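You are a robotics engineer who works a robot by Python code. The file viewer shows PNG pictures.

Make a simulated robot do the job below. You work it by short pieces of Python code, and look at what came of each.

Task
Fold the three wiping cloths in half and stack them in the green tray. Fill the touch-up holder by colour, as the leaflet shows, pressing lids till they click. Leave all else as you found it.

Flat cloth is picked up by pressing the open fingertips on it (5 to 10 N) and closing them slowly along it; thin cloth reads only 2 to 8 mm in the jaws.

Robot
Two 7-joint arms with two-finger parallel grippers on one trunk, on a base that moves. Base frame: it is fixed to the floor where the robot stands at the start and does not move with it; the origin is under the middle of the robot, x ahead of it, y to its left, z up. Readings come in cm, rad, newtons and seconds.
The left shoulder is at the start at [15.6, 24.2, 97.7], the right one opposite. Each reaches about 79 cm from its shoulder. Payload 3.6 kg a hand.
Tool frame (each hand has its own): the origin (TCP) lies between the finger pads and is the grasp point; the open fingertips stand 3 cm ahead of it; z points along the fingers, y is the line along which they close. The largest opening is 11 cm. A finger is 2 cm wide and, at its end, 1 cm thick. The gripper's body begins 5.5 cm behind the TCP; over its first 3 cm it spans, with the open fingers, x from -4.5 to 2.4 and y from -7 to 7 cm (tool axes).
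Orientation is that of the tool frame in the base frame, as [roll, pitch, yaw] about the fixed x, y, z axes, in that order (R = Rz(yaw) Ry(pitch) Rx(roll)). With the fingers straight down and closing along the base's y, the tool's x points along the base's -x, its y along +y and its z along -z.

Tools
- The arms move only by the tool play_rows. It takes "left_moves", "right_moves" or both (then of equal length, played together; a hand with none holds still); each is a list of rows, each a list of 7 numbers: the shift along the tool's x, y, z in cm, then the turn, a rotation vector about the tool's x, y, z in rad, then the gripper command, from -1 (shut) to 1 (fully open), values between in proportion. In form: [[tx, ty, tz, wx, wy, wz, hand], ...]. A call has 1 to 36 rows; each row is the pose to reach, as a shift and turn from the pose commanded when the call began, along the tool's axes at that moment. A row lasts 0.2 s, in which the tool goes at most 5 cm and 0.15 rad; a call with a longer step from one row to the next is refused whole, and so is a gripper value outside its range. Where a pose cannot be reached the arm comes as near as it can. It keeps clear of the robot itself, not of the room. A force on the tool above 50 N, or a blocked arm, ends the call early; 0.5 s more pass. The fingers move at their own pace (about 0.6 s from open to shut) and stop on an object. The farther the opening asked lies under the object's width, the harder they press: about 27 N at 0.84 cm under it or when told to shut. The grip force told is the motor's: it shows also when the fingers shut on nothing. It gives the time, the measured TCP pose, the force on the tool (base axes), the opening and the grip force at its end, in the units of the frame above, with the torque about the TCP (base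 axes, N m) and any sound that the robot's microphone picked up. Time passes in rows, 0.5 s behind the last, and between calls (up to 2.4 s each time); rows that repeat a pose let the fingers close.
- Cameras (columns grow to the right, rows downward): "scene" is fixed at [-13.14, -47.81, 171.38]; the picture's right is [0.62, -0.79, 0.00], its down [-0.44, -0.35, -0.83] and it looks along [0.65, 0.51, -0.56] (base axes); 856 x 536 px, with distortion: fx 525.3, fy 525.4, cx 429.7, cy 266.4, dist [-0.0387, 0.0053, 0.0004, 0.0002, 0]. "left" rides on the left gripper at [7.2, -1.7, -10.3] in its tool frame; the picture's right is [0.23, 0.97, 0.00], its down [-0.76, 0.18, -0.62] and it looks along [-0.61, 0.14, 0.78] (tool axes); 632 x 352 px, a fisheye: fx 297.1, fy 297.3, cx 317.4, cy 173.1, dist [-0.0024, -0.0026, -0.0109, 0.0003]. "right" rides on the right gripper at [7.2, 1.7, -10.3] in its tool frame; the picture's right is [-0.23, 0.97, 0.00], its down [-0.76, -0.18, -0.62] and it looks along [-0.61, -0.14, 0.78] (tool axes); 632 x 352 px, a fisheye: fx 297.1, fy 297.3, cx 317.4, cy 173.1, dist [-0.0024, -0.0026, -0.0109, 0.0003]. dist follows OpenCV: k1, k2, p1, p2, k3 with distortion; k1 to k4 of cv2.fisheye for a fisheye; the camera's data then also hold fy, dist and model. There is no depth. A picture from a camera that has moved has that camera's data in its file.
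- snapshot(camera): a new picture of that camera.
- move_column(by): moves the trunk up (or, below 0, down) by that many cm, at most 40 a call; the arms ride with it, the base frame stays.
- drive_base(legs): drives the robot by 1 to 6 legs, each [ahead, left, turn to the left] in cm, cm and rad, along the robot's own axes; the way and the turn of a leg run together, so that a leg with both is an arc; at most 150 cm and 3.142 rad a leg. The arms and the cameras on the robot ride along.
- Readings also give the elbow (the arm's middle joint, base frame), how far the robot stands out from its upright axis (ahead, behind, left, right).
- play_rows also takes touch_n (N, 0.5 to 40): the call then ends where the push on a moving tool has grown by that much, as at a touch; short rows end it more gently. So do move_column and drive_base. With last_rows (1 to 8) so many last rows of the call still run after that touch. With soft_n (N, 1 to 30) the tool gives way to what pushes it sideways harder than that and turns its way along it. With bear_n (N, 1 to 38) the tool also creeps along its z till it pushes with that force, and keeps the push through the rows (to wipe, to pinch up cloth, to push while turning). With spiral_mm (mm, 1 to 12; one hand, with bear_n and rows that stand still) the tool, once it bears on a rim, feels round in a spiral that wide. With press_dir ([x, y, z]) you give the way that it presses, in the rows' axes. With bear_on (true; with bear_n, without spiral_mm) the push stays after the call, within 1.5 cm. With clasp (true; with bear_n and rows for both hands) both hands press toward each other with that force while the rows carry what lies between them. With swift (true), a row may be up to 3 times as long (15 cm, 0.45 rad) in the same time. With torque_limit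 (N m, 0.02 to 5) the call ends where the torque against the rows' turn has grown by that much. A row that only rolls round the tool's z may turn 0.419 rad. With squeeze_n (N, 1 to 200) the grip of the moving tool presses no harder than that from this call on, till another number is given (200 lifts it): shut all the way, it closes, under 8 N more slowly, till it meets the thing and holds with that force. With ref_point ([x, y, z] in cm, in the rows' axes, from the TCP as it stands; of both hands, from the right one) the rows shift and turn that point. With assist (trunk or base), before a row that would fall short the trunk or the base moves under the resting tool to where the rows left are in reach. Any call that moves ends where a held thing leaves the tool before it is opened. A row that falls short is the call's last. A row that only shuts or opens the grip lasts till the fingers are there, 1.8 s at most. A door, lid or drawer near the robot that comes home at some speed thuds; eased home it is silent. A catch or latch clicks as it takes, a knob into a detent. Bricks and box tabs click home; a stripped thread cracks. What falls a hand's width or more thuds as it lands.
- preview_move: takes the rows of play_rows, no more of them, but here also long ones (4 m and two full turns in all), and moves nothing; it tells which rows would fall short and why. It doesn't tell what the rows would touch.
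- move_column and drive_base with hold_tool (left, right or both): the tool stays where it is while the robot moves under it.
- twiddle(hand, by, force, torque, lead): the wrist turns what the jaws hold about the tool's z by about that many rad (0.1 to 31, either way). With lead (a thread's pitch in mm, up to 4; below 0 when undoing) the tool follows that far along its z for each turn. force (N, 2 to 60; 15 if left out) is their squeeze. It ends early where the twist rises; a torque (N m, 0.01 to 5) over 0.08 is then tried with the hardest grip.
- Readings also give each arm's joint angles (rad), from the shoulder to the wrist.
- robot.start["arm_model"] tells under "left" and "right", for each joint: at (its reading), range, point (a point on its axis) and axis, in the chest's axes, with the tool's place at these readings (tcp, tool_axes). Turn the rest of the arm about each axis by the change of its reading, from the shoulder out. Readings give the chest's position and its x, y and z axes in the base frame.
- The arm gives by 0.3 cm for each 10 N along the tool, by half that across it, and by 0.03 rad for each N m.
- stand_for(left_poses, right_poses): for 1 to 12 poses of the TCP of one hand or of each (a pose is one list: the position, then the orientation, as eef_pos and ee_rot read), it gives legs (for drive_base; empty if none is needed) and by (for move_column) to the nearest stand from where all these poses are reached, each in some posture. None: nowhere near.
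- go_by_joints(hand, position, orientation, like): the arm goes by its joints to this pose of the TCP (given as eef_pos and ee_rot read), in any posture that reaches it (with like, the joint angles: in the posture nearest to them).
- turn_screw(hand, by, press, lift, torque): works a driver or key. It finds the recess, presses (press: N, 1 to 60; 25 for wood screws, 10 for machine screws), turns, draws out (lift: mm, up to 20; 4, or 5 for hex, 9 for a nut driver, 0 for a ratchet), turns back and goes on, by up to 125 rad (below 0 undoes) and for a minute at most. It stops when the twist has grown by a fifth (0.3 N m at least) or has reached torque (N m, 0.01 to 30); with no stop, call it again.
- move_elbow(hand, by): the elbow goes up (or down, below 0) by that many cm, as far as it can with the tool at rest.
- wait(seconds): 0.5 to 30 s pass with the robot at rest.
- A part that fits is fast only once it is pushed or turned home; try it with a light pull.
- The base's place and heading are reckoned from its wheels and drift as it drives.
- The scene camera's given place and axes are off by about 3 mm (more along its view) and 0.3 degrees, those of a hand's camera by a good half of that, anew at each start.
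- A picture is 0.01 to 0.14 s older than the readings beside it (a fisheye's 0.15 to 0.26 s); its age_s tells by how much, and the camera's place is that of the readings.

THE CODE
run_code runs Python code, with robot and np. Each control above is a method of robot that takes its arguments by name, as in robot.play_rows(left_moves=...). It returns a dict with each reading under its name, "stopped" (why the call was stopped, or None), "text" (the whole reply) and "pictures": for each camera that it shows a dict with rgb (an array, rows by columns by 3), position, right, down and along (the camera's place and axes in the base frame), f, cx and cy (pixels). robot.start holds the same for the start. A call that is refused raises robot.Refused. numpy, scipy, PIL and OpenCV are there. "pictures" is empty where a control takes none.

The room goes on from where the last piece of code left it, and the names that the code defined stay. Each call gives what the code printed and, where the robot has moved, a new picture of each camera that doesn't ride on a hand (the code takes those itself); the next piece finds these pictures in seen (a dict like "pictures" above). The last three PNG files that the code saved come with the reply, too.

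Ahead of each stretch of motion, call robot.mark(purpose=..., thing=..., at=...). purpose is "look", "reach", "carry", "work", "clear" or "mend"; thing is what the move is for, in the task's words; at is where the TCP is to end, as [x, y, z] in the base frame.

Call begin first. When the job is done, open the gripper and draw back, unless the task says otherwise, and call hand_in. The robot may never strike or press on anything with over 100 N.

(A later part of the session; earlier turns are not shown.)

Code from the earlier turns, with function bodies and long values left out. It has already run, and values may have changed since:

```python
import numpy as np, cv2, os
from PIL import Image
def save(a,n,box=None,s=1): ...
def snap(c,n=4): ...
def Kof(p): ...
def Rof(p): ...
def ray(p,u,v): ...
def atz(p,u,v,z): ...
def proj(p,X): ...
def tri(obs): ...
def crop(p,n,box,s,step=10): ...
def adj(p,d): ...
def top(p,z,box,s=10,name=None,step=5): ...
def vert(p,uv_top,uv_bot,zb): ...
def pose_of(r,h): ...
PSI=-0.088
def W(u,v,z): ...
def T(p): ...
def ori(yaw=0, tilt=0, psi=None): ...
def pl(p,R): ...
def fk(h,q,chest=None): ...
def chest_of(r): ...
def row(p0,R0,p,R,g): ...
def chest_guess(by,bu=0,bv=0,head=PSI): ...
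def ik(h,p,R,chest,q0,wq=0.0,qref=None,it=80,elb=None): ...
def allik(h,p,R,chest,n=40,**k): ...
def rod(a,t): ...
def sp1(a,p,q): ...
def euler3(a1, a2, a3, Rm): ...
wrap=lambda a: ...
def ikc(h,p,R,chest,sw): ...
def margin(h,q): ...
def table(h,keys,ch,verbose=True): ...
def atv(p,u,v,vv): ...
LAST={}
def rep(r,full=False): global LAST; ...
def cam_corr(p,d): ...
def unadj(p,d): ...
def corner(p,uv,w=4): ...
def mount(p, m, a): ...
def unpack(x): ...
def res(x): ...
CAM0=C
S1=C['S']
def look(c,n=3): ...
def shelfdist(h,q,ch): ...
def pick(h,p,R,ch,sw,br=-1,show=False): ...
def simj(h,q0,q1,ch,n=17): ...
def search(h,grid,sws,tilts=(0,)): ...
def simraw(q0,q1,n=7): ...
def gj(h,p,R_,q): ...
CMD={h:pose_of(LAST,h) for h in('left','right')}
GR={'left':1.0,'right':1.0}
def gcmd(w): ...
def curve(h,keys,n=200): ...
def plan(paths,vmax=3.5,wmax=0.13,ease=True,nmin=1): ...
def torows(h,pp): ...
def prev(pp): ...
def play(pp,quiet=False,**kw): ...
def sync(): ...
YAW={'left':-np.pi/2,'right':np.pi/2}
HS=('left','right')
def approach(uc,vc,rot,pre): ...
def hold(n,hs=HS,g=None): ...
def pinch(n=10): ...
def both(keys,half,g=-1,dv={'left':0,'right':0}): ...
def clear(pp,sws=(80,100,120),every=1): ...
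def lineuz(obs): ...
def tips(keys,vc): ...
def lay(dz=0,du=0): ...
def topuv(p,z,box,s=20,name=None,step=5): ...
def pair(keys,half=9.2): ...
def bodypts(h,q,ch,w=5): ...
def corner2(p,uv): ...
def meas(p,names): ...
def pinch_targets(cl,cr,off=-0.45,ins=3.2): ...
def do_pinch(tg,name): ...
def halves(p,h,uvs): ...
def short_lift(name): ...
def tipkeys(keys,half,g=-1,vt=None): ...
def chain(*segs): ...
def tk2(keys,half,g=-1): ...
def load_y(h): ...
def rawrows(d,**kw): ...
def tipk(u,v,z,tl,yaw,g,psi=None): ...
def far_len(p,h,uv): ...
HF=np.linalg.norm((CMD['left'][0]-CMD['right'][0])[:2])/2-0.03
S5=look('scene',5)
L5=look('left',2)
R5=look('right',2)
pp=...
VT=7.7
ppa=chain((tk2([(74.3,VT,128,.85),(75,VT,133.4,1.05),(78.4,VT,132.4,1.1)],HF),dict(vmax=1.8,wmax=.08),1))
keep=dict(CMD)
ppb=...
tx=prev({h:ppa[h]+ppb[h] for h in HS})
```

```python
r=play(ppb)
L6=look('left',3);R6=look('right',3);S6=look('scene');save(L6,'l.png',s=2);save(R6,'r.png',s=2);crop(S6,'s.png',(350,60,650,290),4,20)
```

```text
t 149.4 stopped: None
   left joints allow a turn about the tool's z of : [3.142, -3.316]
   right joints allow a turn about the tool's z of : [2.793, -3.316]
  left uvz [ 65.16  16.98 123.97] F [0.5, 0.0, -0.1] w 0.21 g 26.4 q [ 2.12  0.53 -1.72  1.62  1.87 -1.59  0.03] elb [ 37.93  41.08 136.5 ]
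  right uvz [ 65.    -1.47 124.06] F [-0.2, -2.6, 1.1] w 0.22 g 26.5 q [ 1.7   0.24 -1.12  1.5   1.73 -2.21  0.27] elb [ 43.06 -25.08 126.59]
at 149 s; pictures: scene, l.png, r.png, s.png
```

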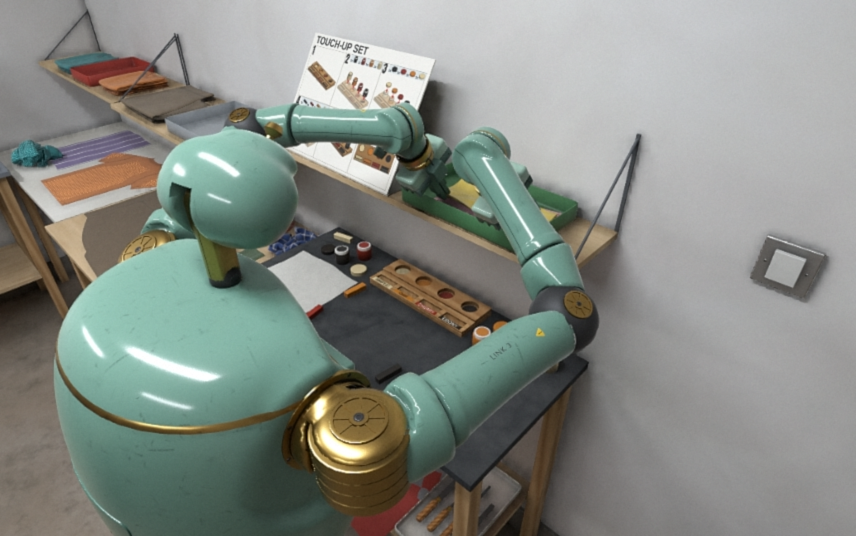

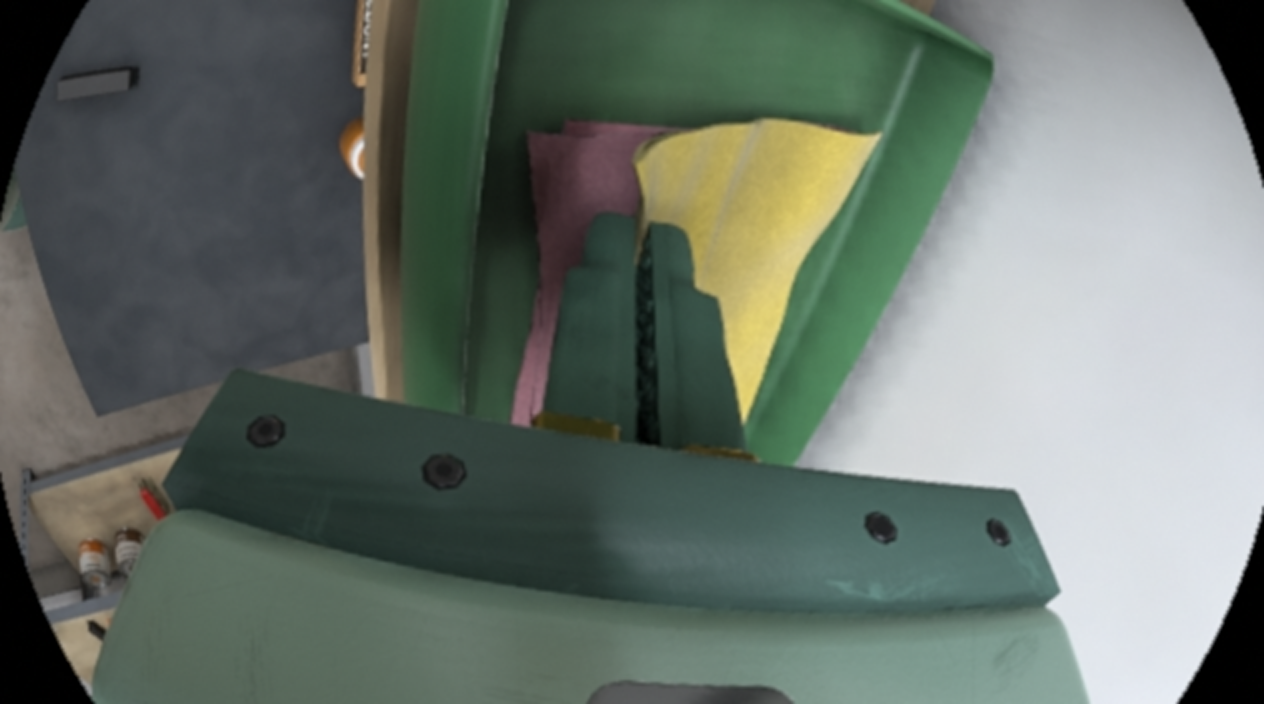

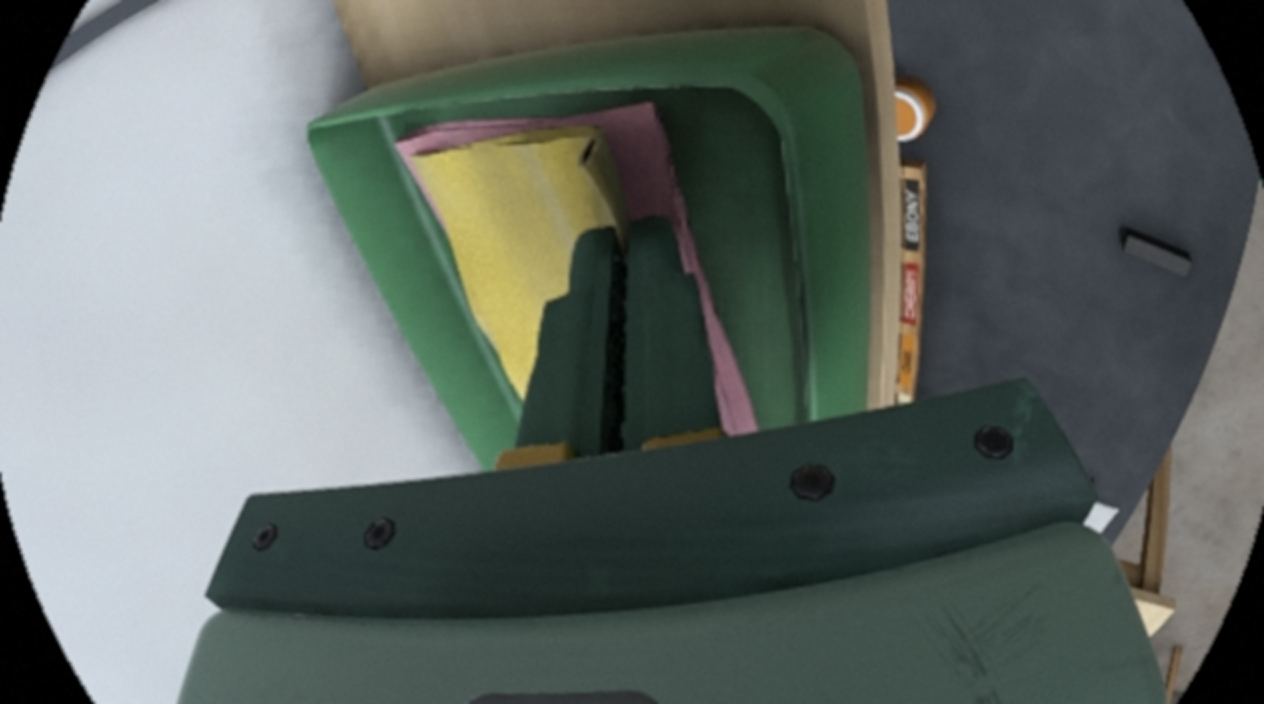

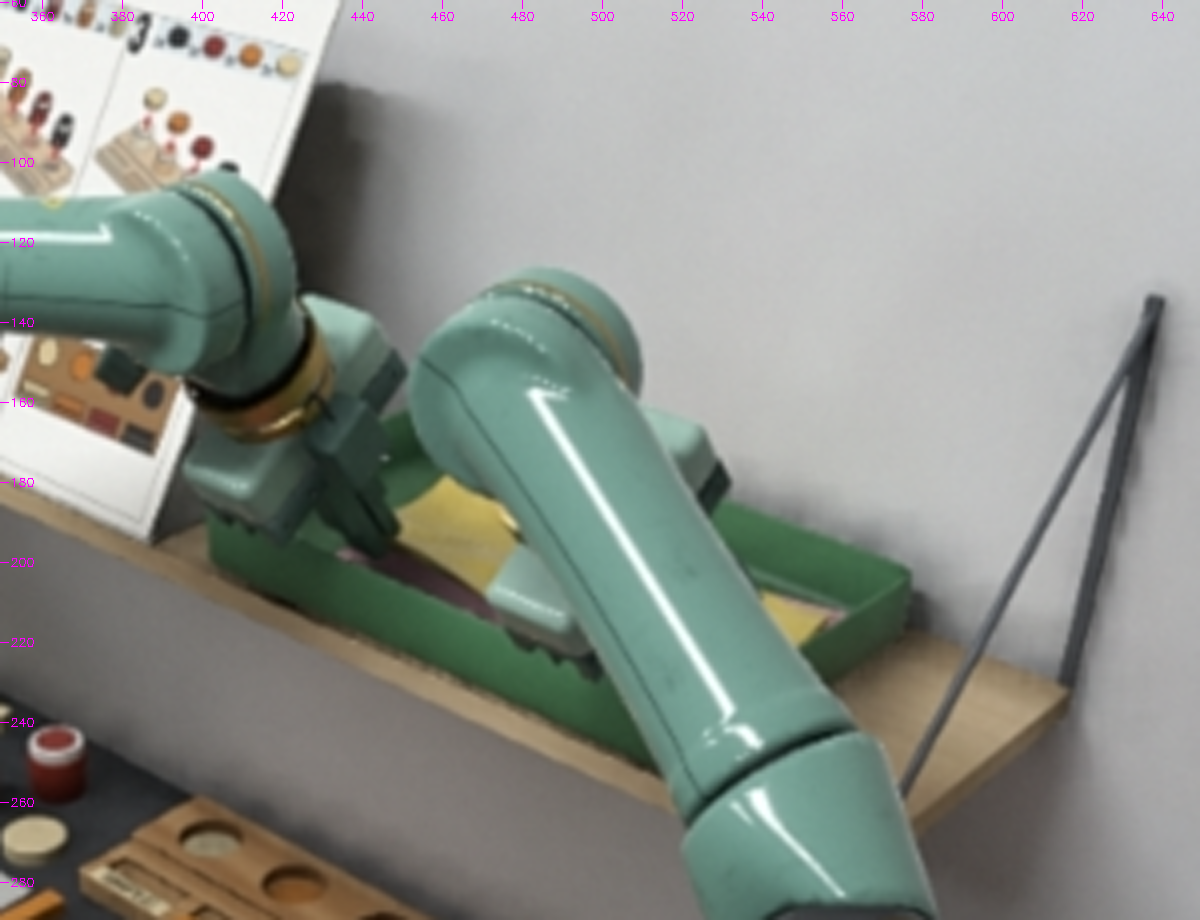

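```python
L6=look('left',6);R6=look('right',6)
crop(L6,'l.png',(300,40,460,150),8,10);crop(R6,'r.png',(180,40,340,150),8,10);crop(look('scene',8),'s.png',(430,160,580,240),8,10)
print(T(atz(L6,441,66.5,120.4)),T(atz(R6,207,77.5,120.4)))
```

```text
[ 79.12  20.15 120.4 ] [ 78.08  -3.58 120.4 ]
at 149 s; pictures: l.png, r.png, s.png
```

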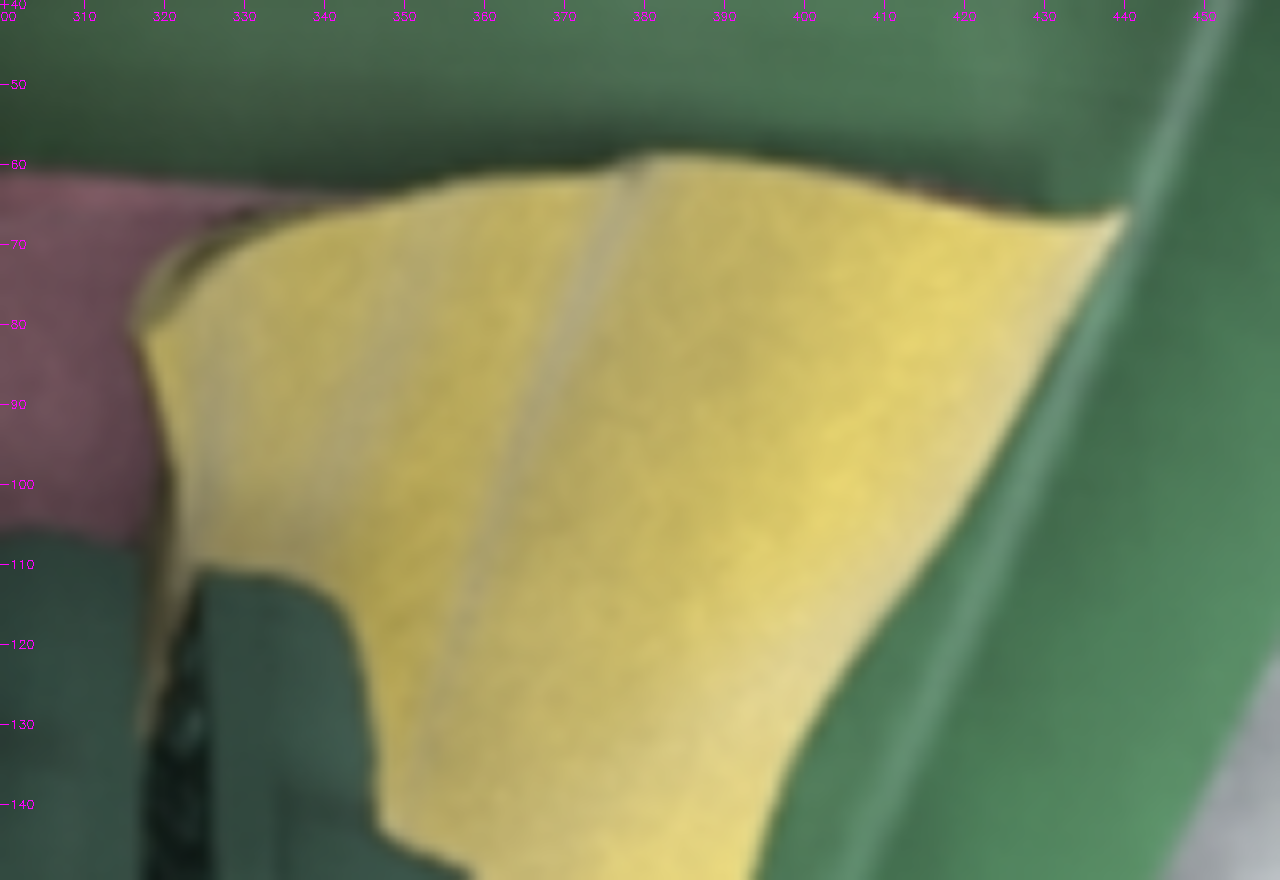

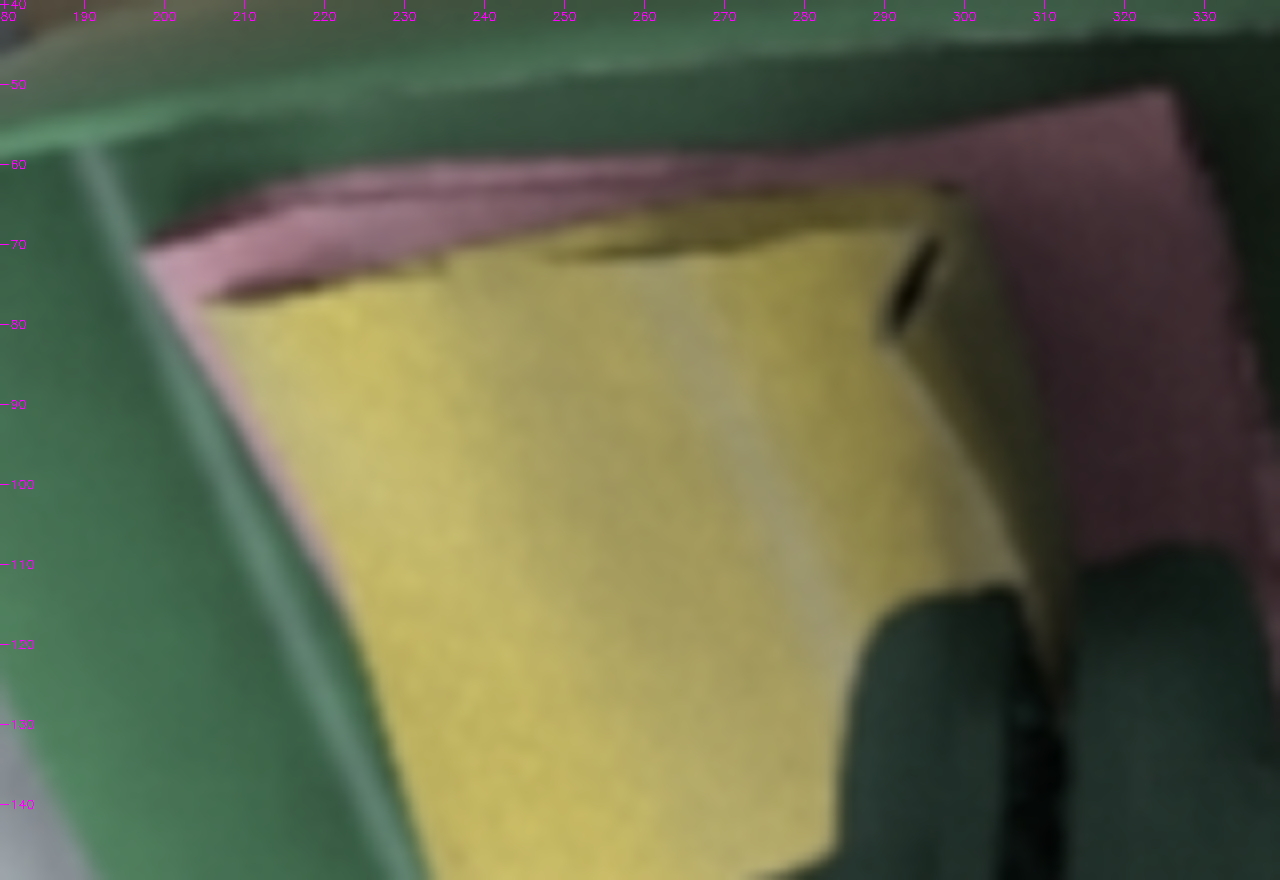

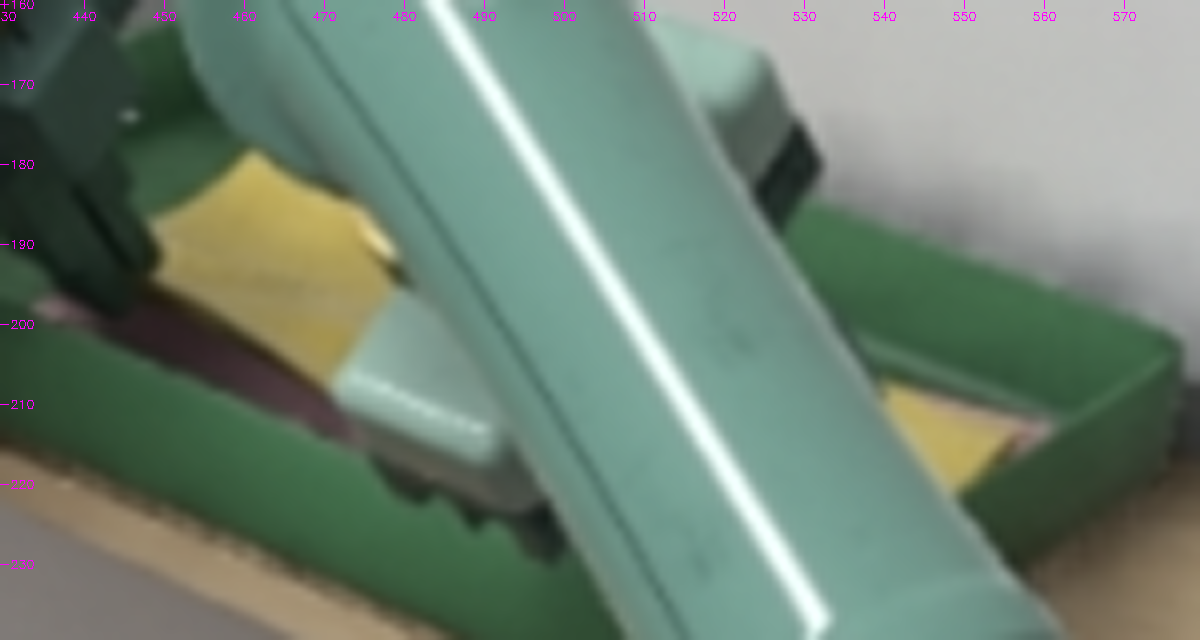

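```python
g=gcmd(2.0)
a=hold(1,g=g);GR.update({h:g for h in HS})
b=plan(tk2([(65.9,VT,121.7,.46),(64.95,VT,122.0,.28),(64.6,VT,125,.35),(65,VT,129,.6)],HF,g=g),vmax=1.3,wmax=.08)
pp={h:a[h]+b[h] for h in HS};tx=prev(pp);print(len(pp['left']),tx)
if tx.startswith('every'):
    robot.mark(purpose='clear',thing='yellow wiping cloth',at=pp['left'][-1][0].tolist())
    r=play(pp)
    L7=look('left',4);R7=look('right',4);save(L7,'l.png',s=2);save(R7,'r.png',s=2)
    Image.fromarray(np.hstack([topuv(L7,120.2,(60,83,-8,26),20),topuv(R7,120.2,(60,83,-8,26),20)])).save('a.png')
```

```text
13 every row is in reach
t 152.7 stopped: None
   left joints allow a turn about the tool's z of : [3.491, -3.491]
   right joints allow a turn about the tool's z of : [3.491, -3.491]
  left uvz [ 63.53  17.03 131.41] F [-0.1, 0.1, -0.5] w 2.02 g 0.0 q [ 2.25  0.49 -1.68  1.51  2.11 -1.75 -0.01] elb [ 36.53  39.98 140.12]
  right uvz [ 63.38  -1.44 131.44] F [-0.6, -2.2, 0.9] w 2.02 g 0.0 q [ 1.9   0.2  -1.13  1.37  1.98 -2.31  0.31] elb [ 42.18 -24.2  132.69]
at 153 s; pictures: scene, l.png, r.png, a.png
```

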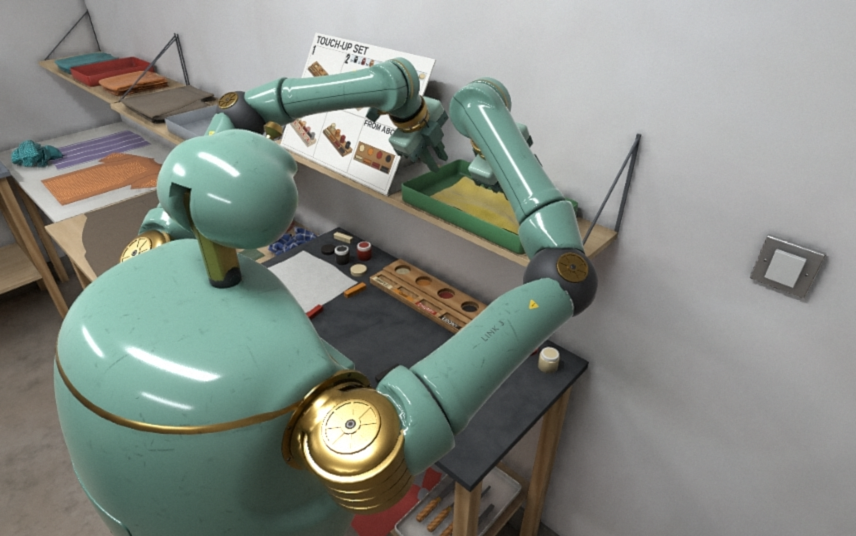

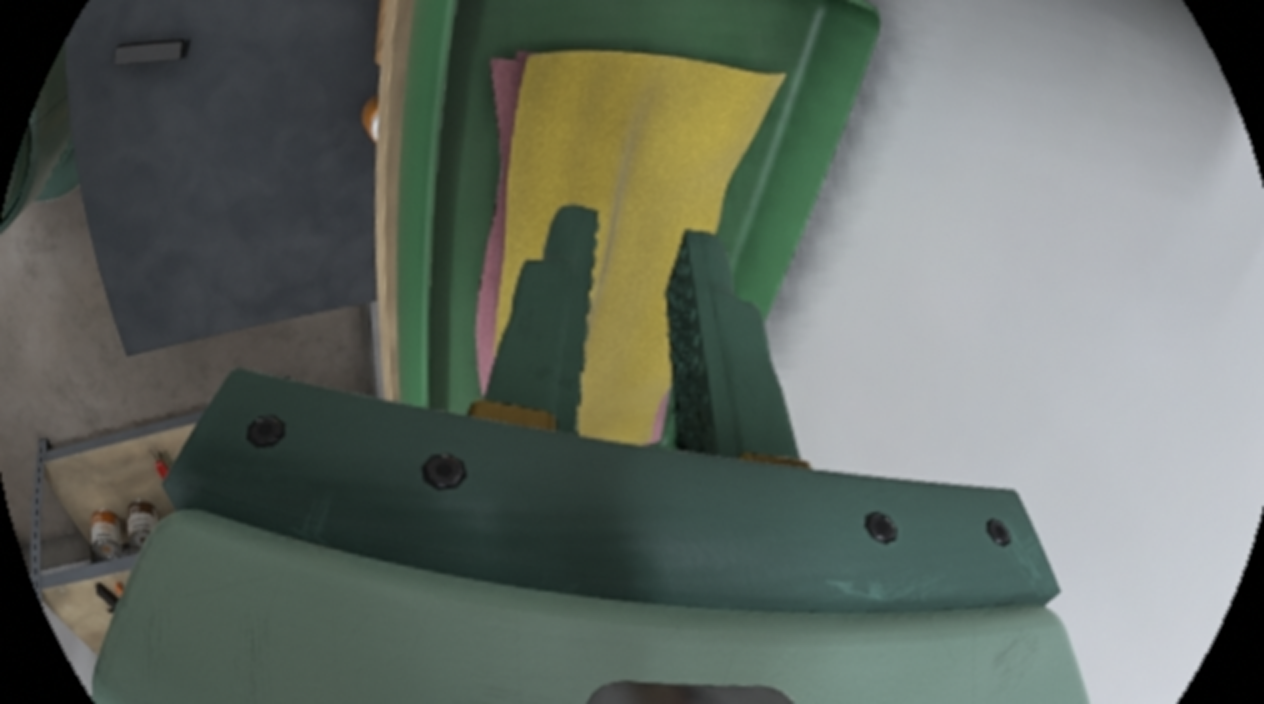

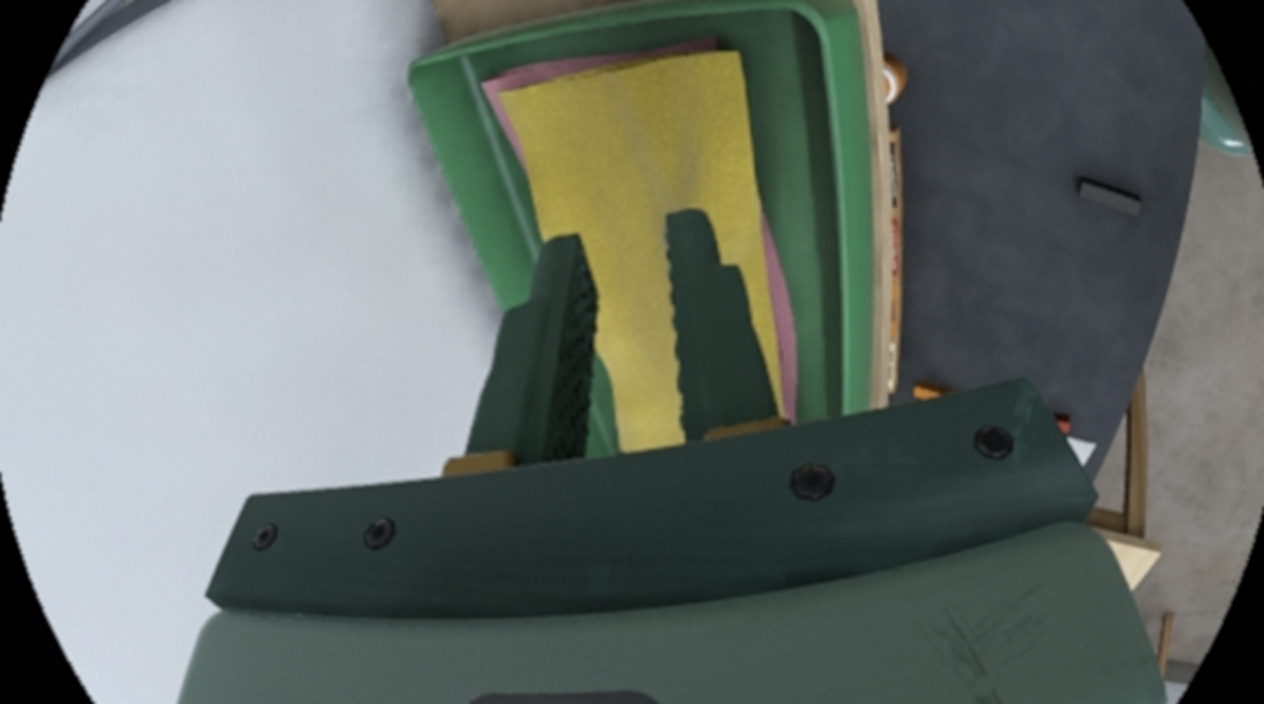

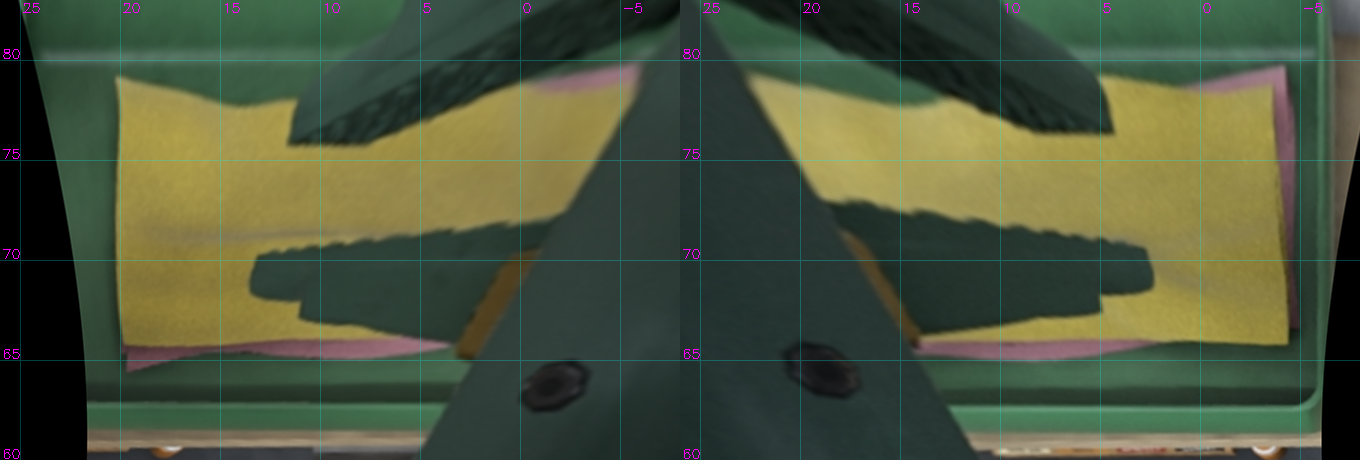

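```python
PW=4.2;g5=gcmd(PW)
bv0=T(np.r_[LAST['robot x, y, heading'][:2],0]);print(bv0)
DV=44-bv0[1]
pp=plan(pair([(56,8.3,130.5,.75,0,GR['left']),(50.8,11,122,.75,0,GR['left']),(49.3,16,108,.5,0,g5),(50.6,58.9-DV,97,.12,0,g5),(52.0,59.1-DV,91,0,0,g5)]),vmax=3.8,wmax=.13)
tx=prev(pp);print(len(pp['left']),tx);clear(pp)
if tx.startswith('every'):
    robot.mark(purpose='reach',thing='white wiping cloth',at=W(52,68.4,87.3).tolist())
    r=play(pp)
    hd=LAST['robot x, y, heading'][2]-PSI
    r=rep(robot.drive_base(legs=[[float(DV*np.sin(hd)),float(DV*np.cos(hd)),0]]),True);sync()
    L8=look('left',3);R8=look('right',3);save(L8,'l.png',s=2);save(R8,'r.png',s=2)
    cl=meas(L8,['white0','white3']);cr=meas(R8,['white1','white2'])
```

```text
[6.42 3.78 0.  ]
15 every row is in reach
left [3.4, 4.3, 6.4, 4.7, 4.5, 5.2, 5.8, 7.5, 7.7, 7.6, 7.7, 8.5, 6.1, 5.4, 5.6]
right [3.4, 4.3, 6.4, 4.7, 4.5, 5.2, 5.8, 7.5, 7.7, 7.6, 7.7, 8.5, 6.1, 5.4, 5.6]
t 156.1 stopped: None
   left joints allow a turn about the tool's z of : [2.793, -3.316]
   right joints allow a turn about the tool's z of : [2.793, -3.316]
  left uvz [52.01 28.12 90.93] F [0.2, -0.3, -0.1] w 4.22 g 0.0 q [ 1.64  0.8  -2.01  1.78  1.83 -1.34 -0.19] elb [ 35.78  48.54 122.49]
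  right uvz [52.02  9.7  90.89] F [-0.2, 0.3, 0.1] w 4.18 g 0.0 q [ 1.22 -0.03 -1.43  1.25  1.72 -1.92  0.3 ] elb [ 40.43 -16.7  111.28]
t 159.1 stopped: None
  left uvz [52.07 68.98 90.95] F [0.3, -0.4, 0.0] w 4.22 g 0.1 q [ 1.64  0.8  -2.    1.78  1.83 -1.33 -0.19] elb [ 35.79  89.4  122.51]
  right uvz [52.26 50.55 90.9 ] F [0.0, -0.1, 0.1] w 4.18 g 0.0 q [ 1.22 -0.02 -1.43  1.25  1.72 -1.92  0.3 ] elb [ 40.64  24.16 111.3 ]
   {'robot x, y, heading': [10.34, 43.94, -0.083], 'stands out': [51.0, 32.0, 52.0, 30.0], 'chest position': [14.29, 43.47, 124.57], 'chest axes': [[0.9913, -0.0853, -0.1001], [0.0858, 0.9963, 0.0005], [0.0997, -0.0091, 0.995]], 'trunk travel left (down, up)': [-35.9, 40.4]}
white0 map [39.76 71.56 84.28] seen [39.67 71.37 84.28] [133.   31.5] [131.9  34.3]
white3 map [64.88 71.81 84.28] seen [64.87 71.77 84.28] [501.1 109.3] [500.8 109.7]
white1 map [40.23 46.66 84.28] seen [40.08 46.73 84.28] [494.2  10.1] [496.2  11.2]
white2 map [65.4  46.77 84.26] seen [65.4  46.77 84.26] [125.5  99.4] [125.5  99.4]
at 159 s; pictures: scene, l.png, r.png
```

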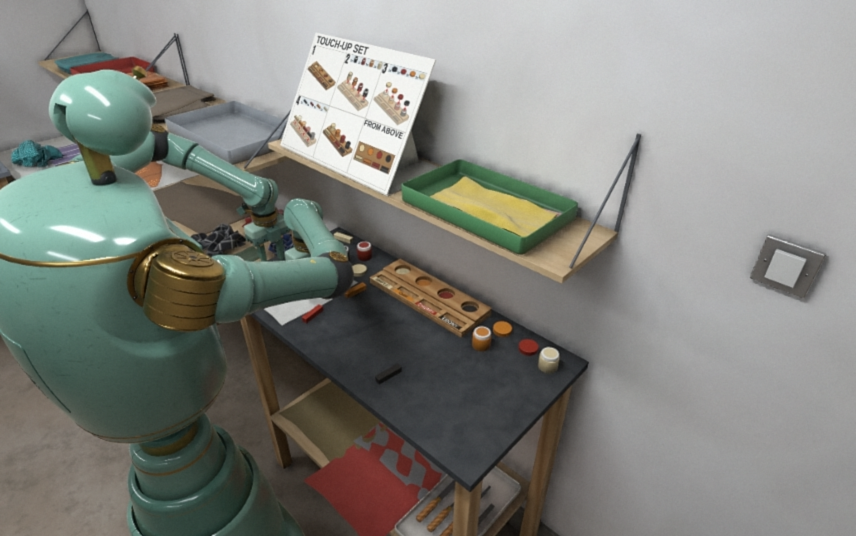

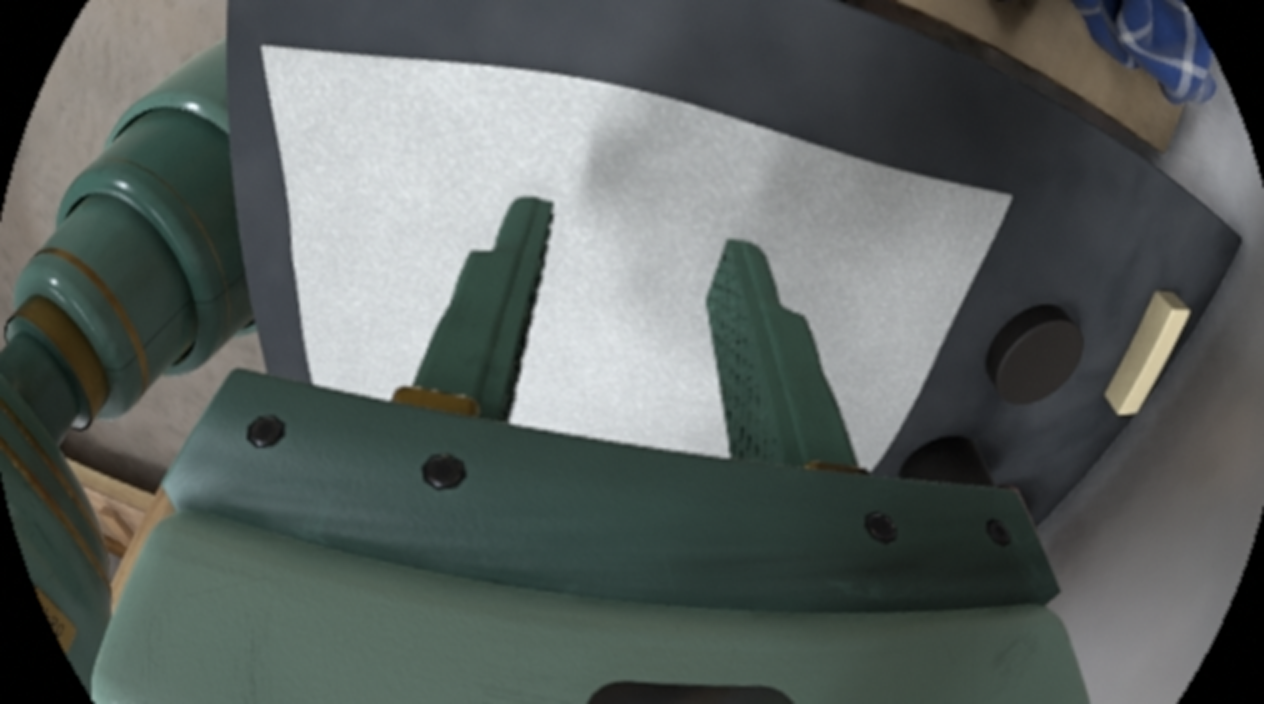

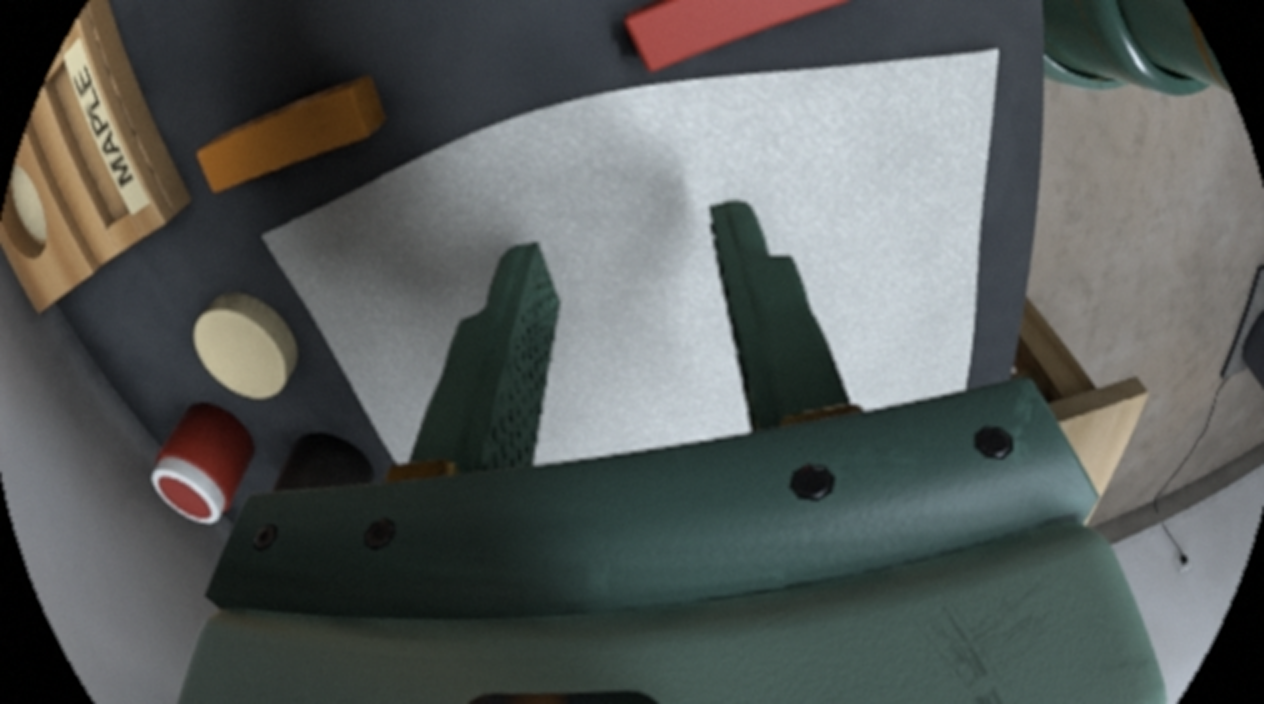

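```python
cl=[T(atz(L8,*corner2(L8,uv),84.28)) for uv in [(131,23),(505.5,98.5)]];cr=[T(atz(R8,*corner2(R8,uv),84.28)) for uv in [(499,25),(131.5,118)]]
print(cl,cr)
S8=look('scene',10);crop(S8,'s.png',(395,150,585,260),7,10)
```

```text
[array([39.51, 72.17, 84.28]), array([64.74, 72.76, 84.28])] [array([39.94, 47.58, 84.28]), array([65.8 , 48.19, 84.28])]
at 159 s; pictures: s.png
```

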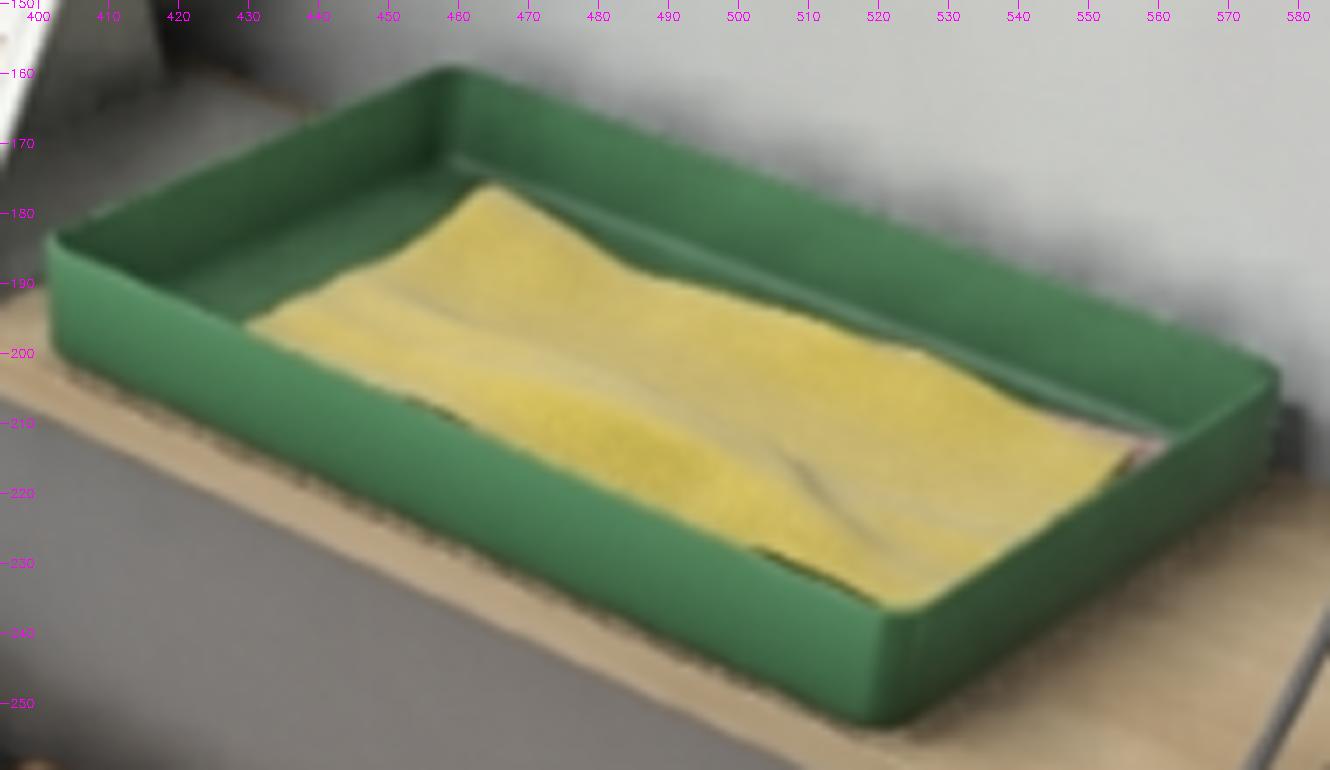

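```python
cr=[np.array([40.3,47.45,84.28]),np.array([65.45,48.0,84.28])]
tg=pinch_targets(cl,cr,off=0.25,ins=3.1);ro=0.026
robot.mark(purpose='reach',thing='white wiping cloth',at=tg['left'].tolist())
r=play(plan({h:[(tg[h]+[0,0,1.0],ori(YAW[h]+ro),g5),(tg[h],ori(YAW[h]+ro),g5)] for h in HS},vmax=1.6))
TQ0={h:np.array(LAST[h+'_wrist_torque']) for h in HS}
robot.mark(purpose='work',thing='white wiping cloth',at=(tg['left']-[0,0,.45]).tolist())
r=play(hold(5),bear_n=7);ly={h:load_y(h) for h in HS};print(ly)
L9=look('left',2);R9=look('right',2);save(L9,'l.png',s=2);save(R9,'r.png',s=2)
```

```text
fold line [52.12 72.47 84.28] [52.88 47.73 84.28] 24.75136561889061 targets [52.47 69.37 84.28] [53.03 50.83 84.28]
t 160.8 stopped: None
   left joints allow a turn about the tool's z of : [2.793, -3.316]
   right joints allow a turn about the tool's z of : [2.793, -3.142]
   the left forearm leant on something, up to 21 N : 
  left uvz [52.32 69.26 87.82] F [0.1, 0.1, -0.1] w 4.22 g 0.1 q [ 1.57  0.78 -2.    1.71  1.77 -1.28 -0.21] elb [ 36.15  88.69 120.7 ]
  right uvz [53.   50.81 87.72] F [-0.2, 0.0, 0.1] w 4.18 g 0.1 q [ 1.17 -0.07 -1.43  1.12  1.62 -1.83  0.15] elb [ 39.71  25.5  110.  ]
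t 162.0 stopped: None
   left_mean force : [-1.13, -0.02, 4.05]
   right_mean force : [-2.6, -1.85, 5.58]
   left joints allow a turn about the tool's z of : [2.793, -3.316]
   right joints allow a turn about the tool's z of : [2.793, -3.142]
   the left forearm leant on something, up to 16 N : 
  left uvz [52.35 69.32 87.29] F [-2.9, 0.1, 8.6] w 4.22 g 0.0 q [ 1.55  0.77 -2.    1.7   1.76 -1.26 -0.21] elb [ 36.13  88.73 120.41]
  right uvz [53.05 50.88 87.42] F [-3.2, -2.9, 6.4] w 4.13 g 0.2 q [ 1.17 -0.07 -1.43  1.11  1.61 -1.82  0.15] elb [ 39.71  25.68 109.9 ]
{'left': np.float64(1.3409222226733795), 'right': np.float64(-2.7016128062323124)}
at 162 s; pictures: scene, l.png, r.png
```

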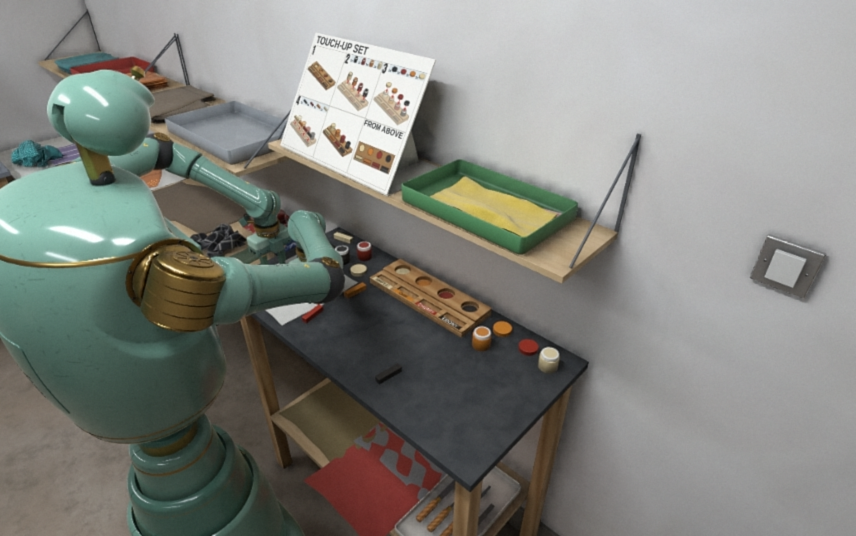

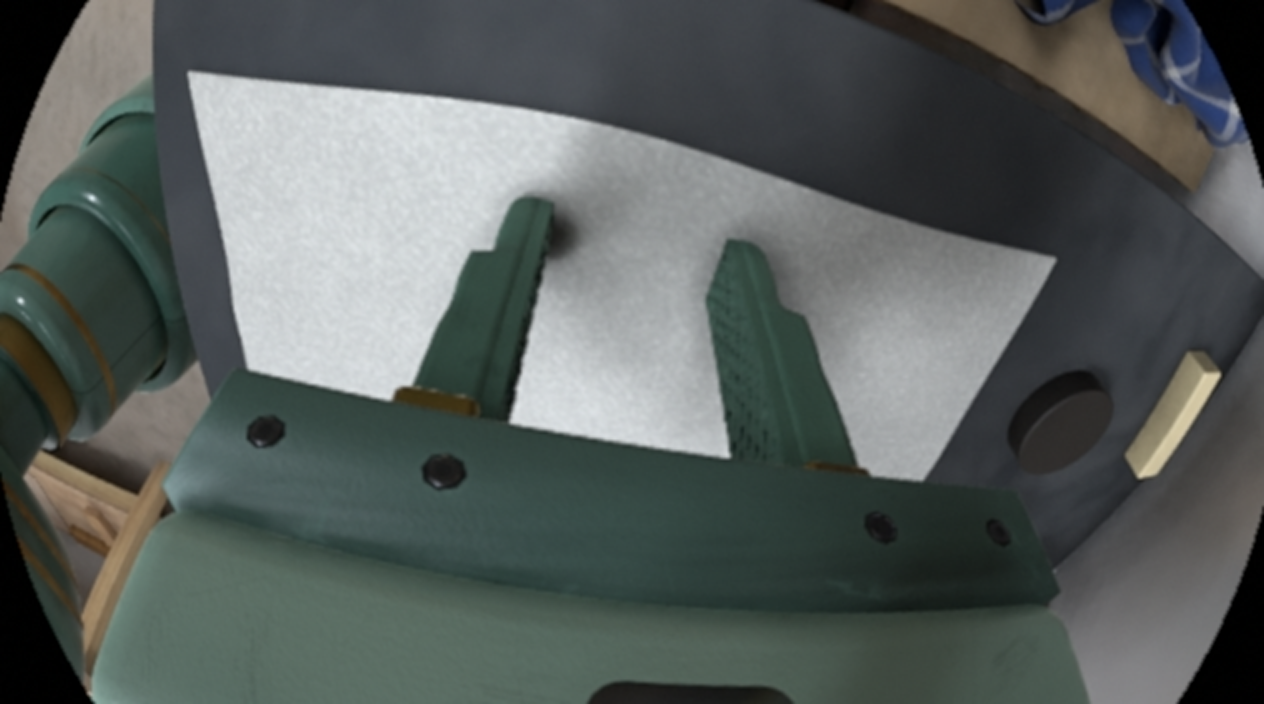

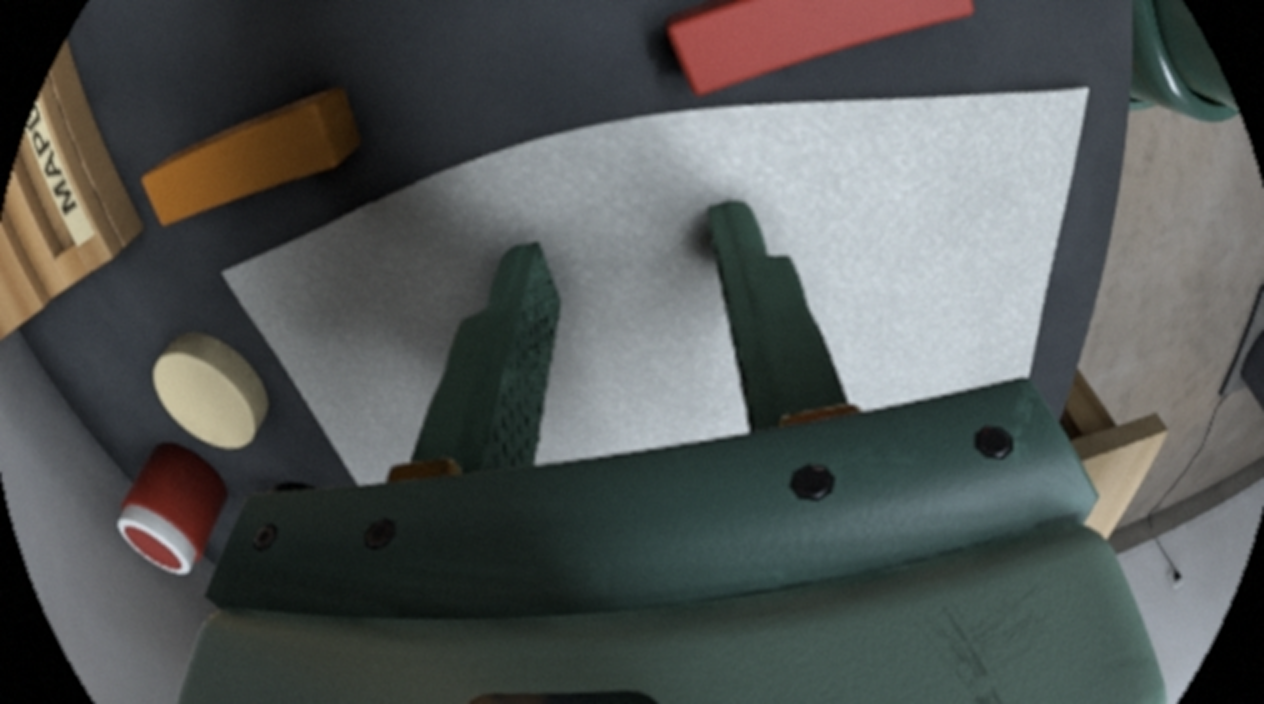

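```python
X,e=tri([(S1,236,171.5),(CAM0['L1'],536,213)]);print('left shelf corner',T(X),e)
Xb,e=tri([(S1,244.5,167),(CAM0['L1'],527,233)]);print('bracket foot',T(Xb),e)
t,Rt,pts,axs=fk('left',LAST['left_joint angles'],chest_of(LAST));print([T(p) for p in pts])
d=pts[5]-pts[3];
for Y in (X,Xb):
    a=np.clip((Y-pts[3])@d/(d@d),0,1);print(a,T(pts[3]+a*d),np.linalg.norm(Y-pts[3]-a*d))
S9=look('scene',6);crop(S9,'s.png',(130,90,330,260),6,10);print(r['text'])
```

```text
left shelf corner [ 48.33  70.47 116.23] [array([-0.2, -0. ]), array([-0.3,  0. ])]
bracket foot [ 53.42  75.83 114.2 ] [array([-0.4, -0. ]), array([-0.7,  0.3])]
[array([ 12.11,  61.89, 124.42]), array([ 12.1 ,  68.69, 124.42]), array([ 18.75,  75.23, 123.65]), array([ 35.97,  88.59, 120.41]), array([ 42.74,  83.63, 115.6 ]), array([ 52.29,  69.31, 106.27]), array([ 52.29,  69.31, 100.77])]
0.7282746255204472 [ 47.85  74.55 110.12] 7.364939241107633
0.7383707876810097 [ 48.02  74.35 109.97] 7.017560088032482
time_s: 162.0
left_eef_pos: [58.24, 64.45, 87.29]
left_ee_rot: [-3.141, 0.0, 1.51]
left_contact_force: [-2.9, 0.1, 8.6]
left_mean force: [-1.13, -0.02, 4.05]
left_wrist_torque: [0.03, 0.0, -0.02]
left_width: 4.22
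left_grip_force: 0.0
left_joint angles: [1.553, 0.771, -2.004, 1.696, 1.758, -1.265, -0.209]
left_elbow: [43.79, 85.21, 120.41]
right_eef_pos: [57.32, 46.02, 87.42]
right_ee_rot: [-3.14, -0.005, -1.637]
right_contact_force: [-3.2, -2.9, 6.4]
right_mean force: [-2.6, -1.85, 5.58]
right_wrist_torque: [-0.04, -0.1, -0.05]
right_width: 4.13
right_grip_force: 0.2
right_joint angles: [1.168, -0.073, -1.429, 1.114, 1.613, -1.819, 0.15]
right_elbow: [41.81, 22.09, 109.9]
left joints allow a turn about the tool's z of: [2.793, -3.316]
right joints allow a turn about the tool's z of: [2.793, -3.142]
the left forearm leant on something, up to 16 N
trunk travel left (down, up): [-35.9, 40.4]
robot x, y, heading: [10.34, 43.91, -0.083]
stands out: [52.0, 32.0, 52.0, 30.0]
chest position: [14.1, 43.45, 124.59]
chest axes: [[0.9915, -0.0854, -0.0985], [0.0858, 0.9963, 0.0006], [0.098, -0.009, 0.9951]]
at 162 s; pictures: s.png
```

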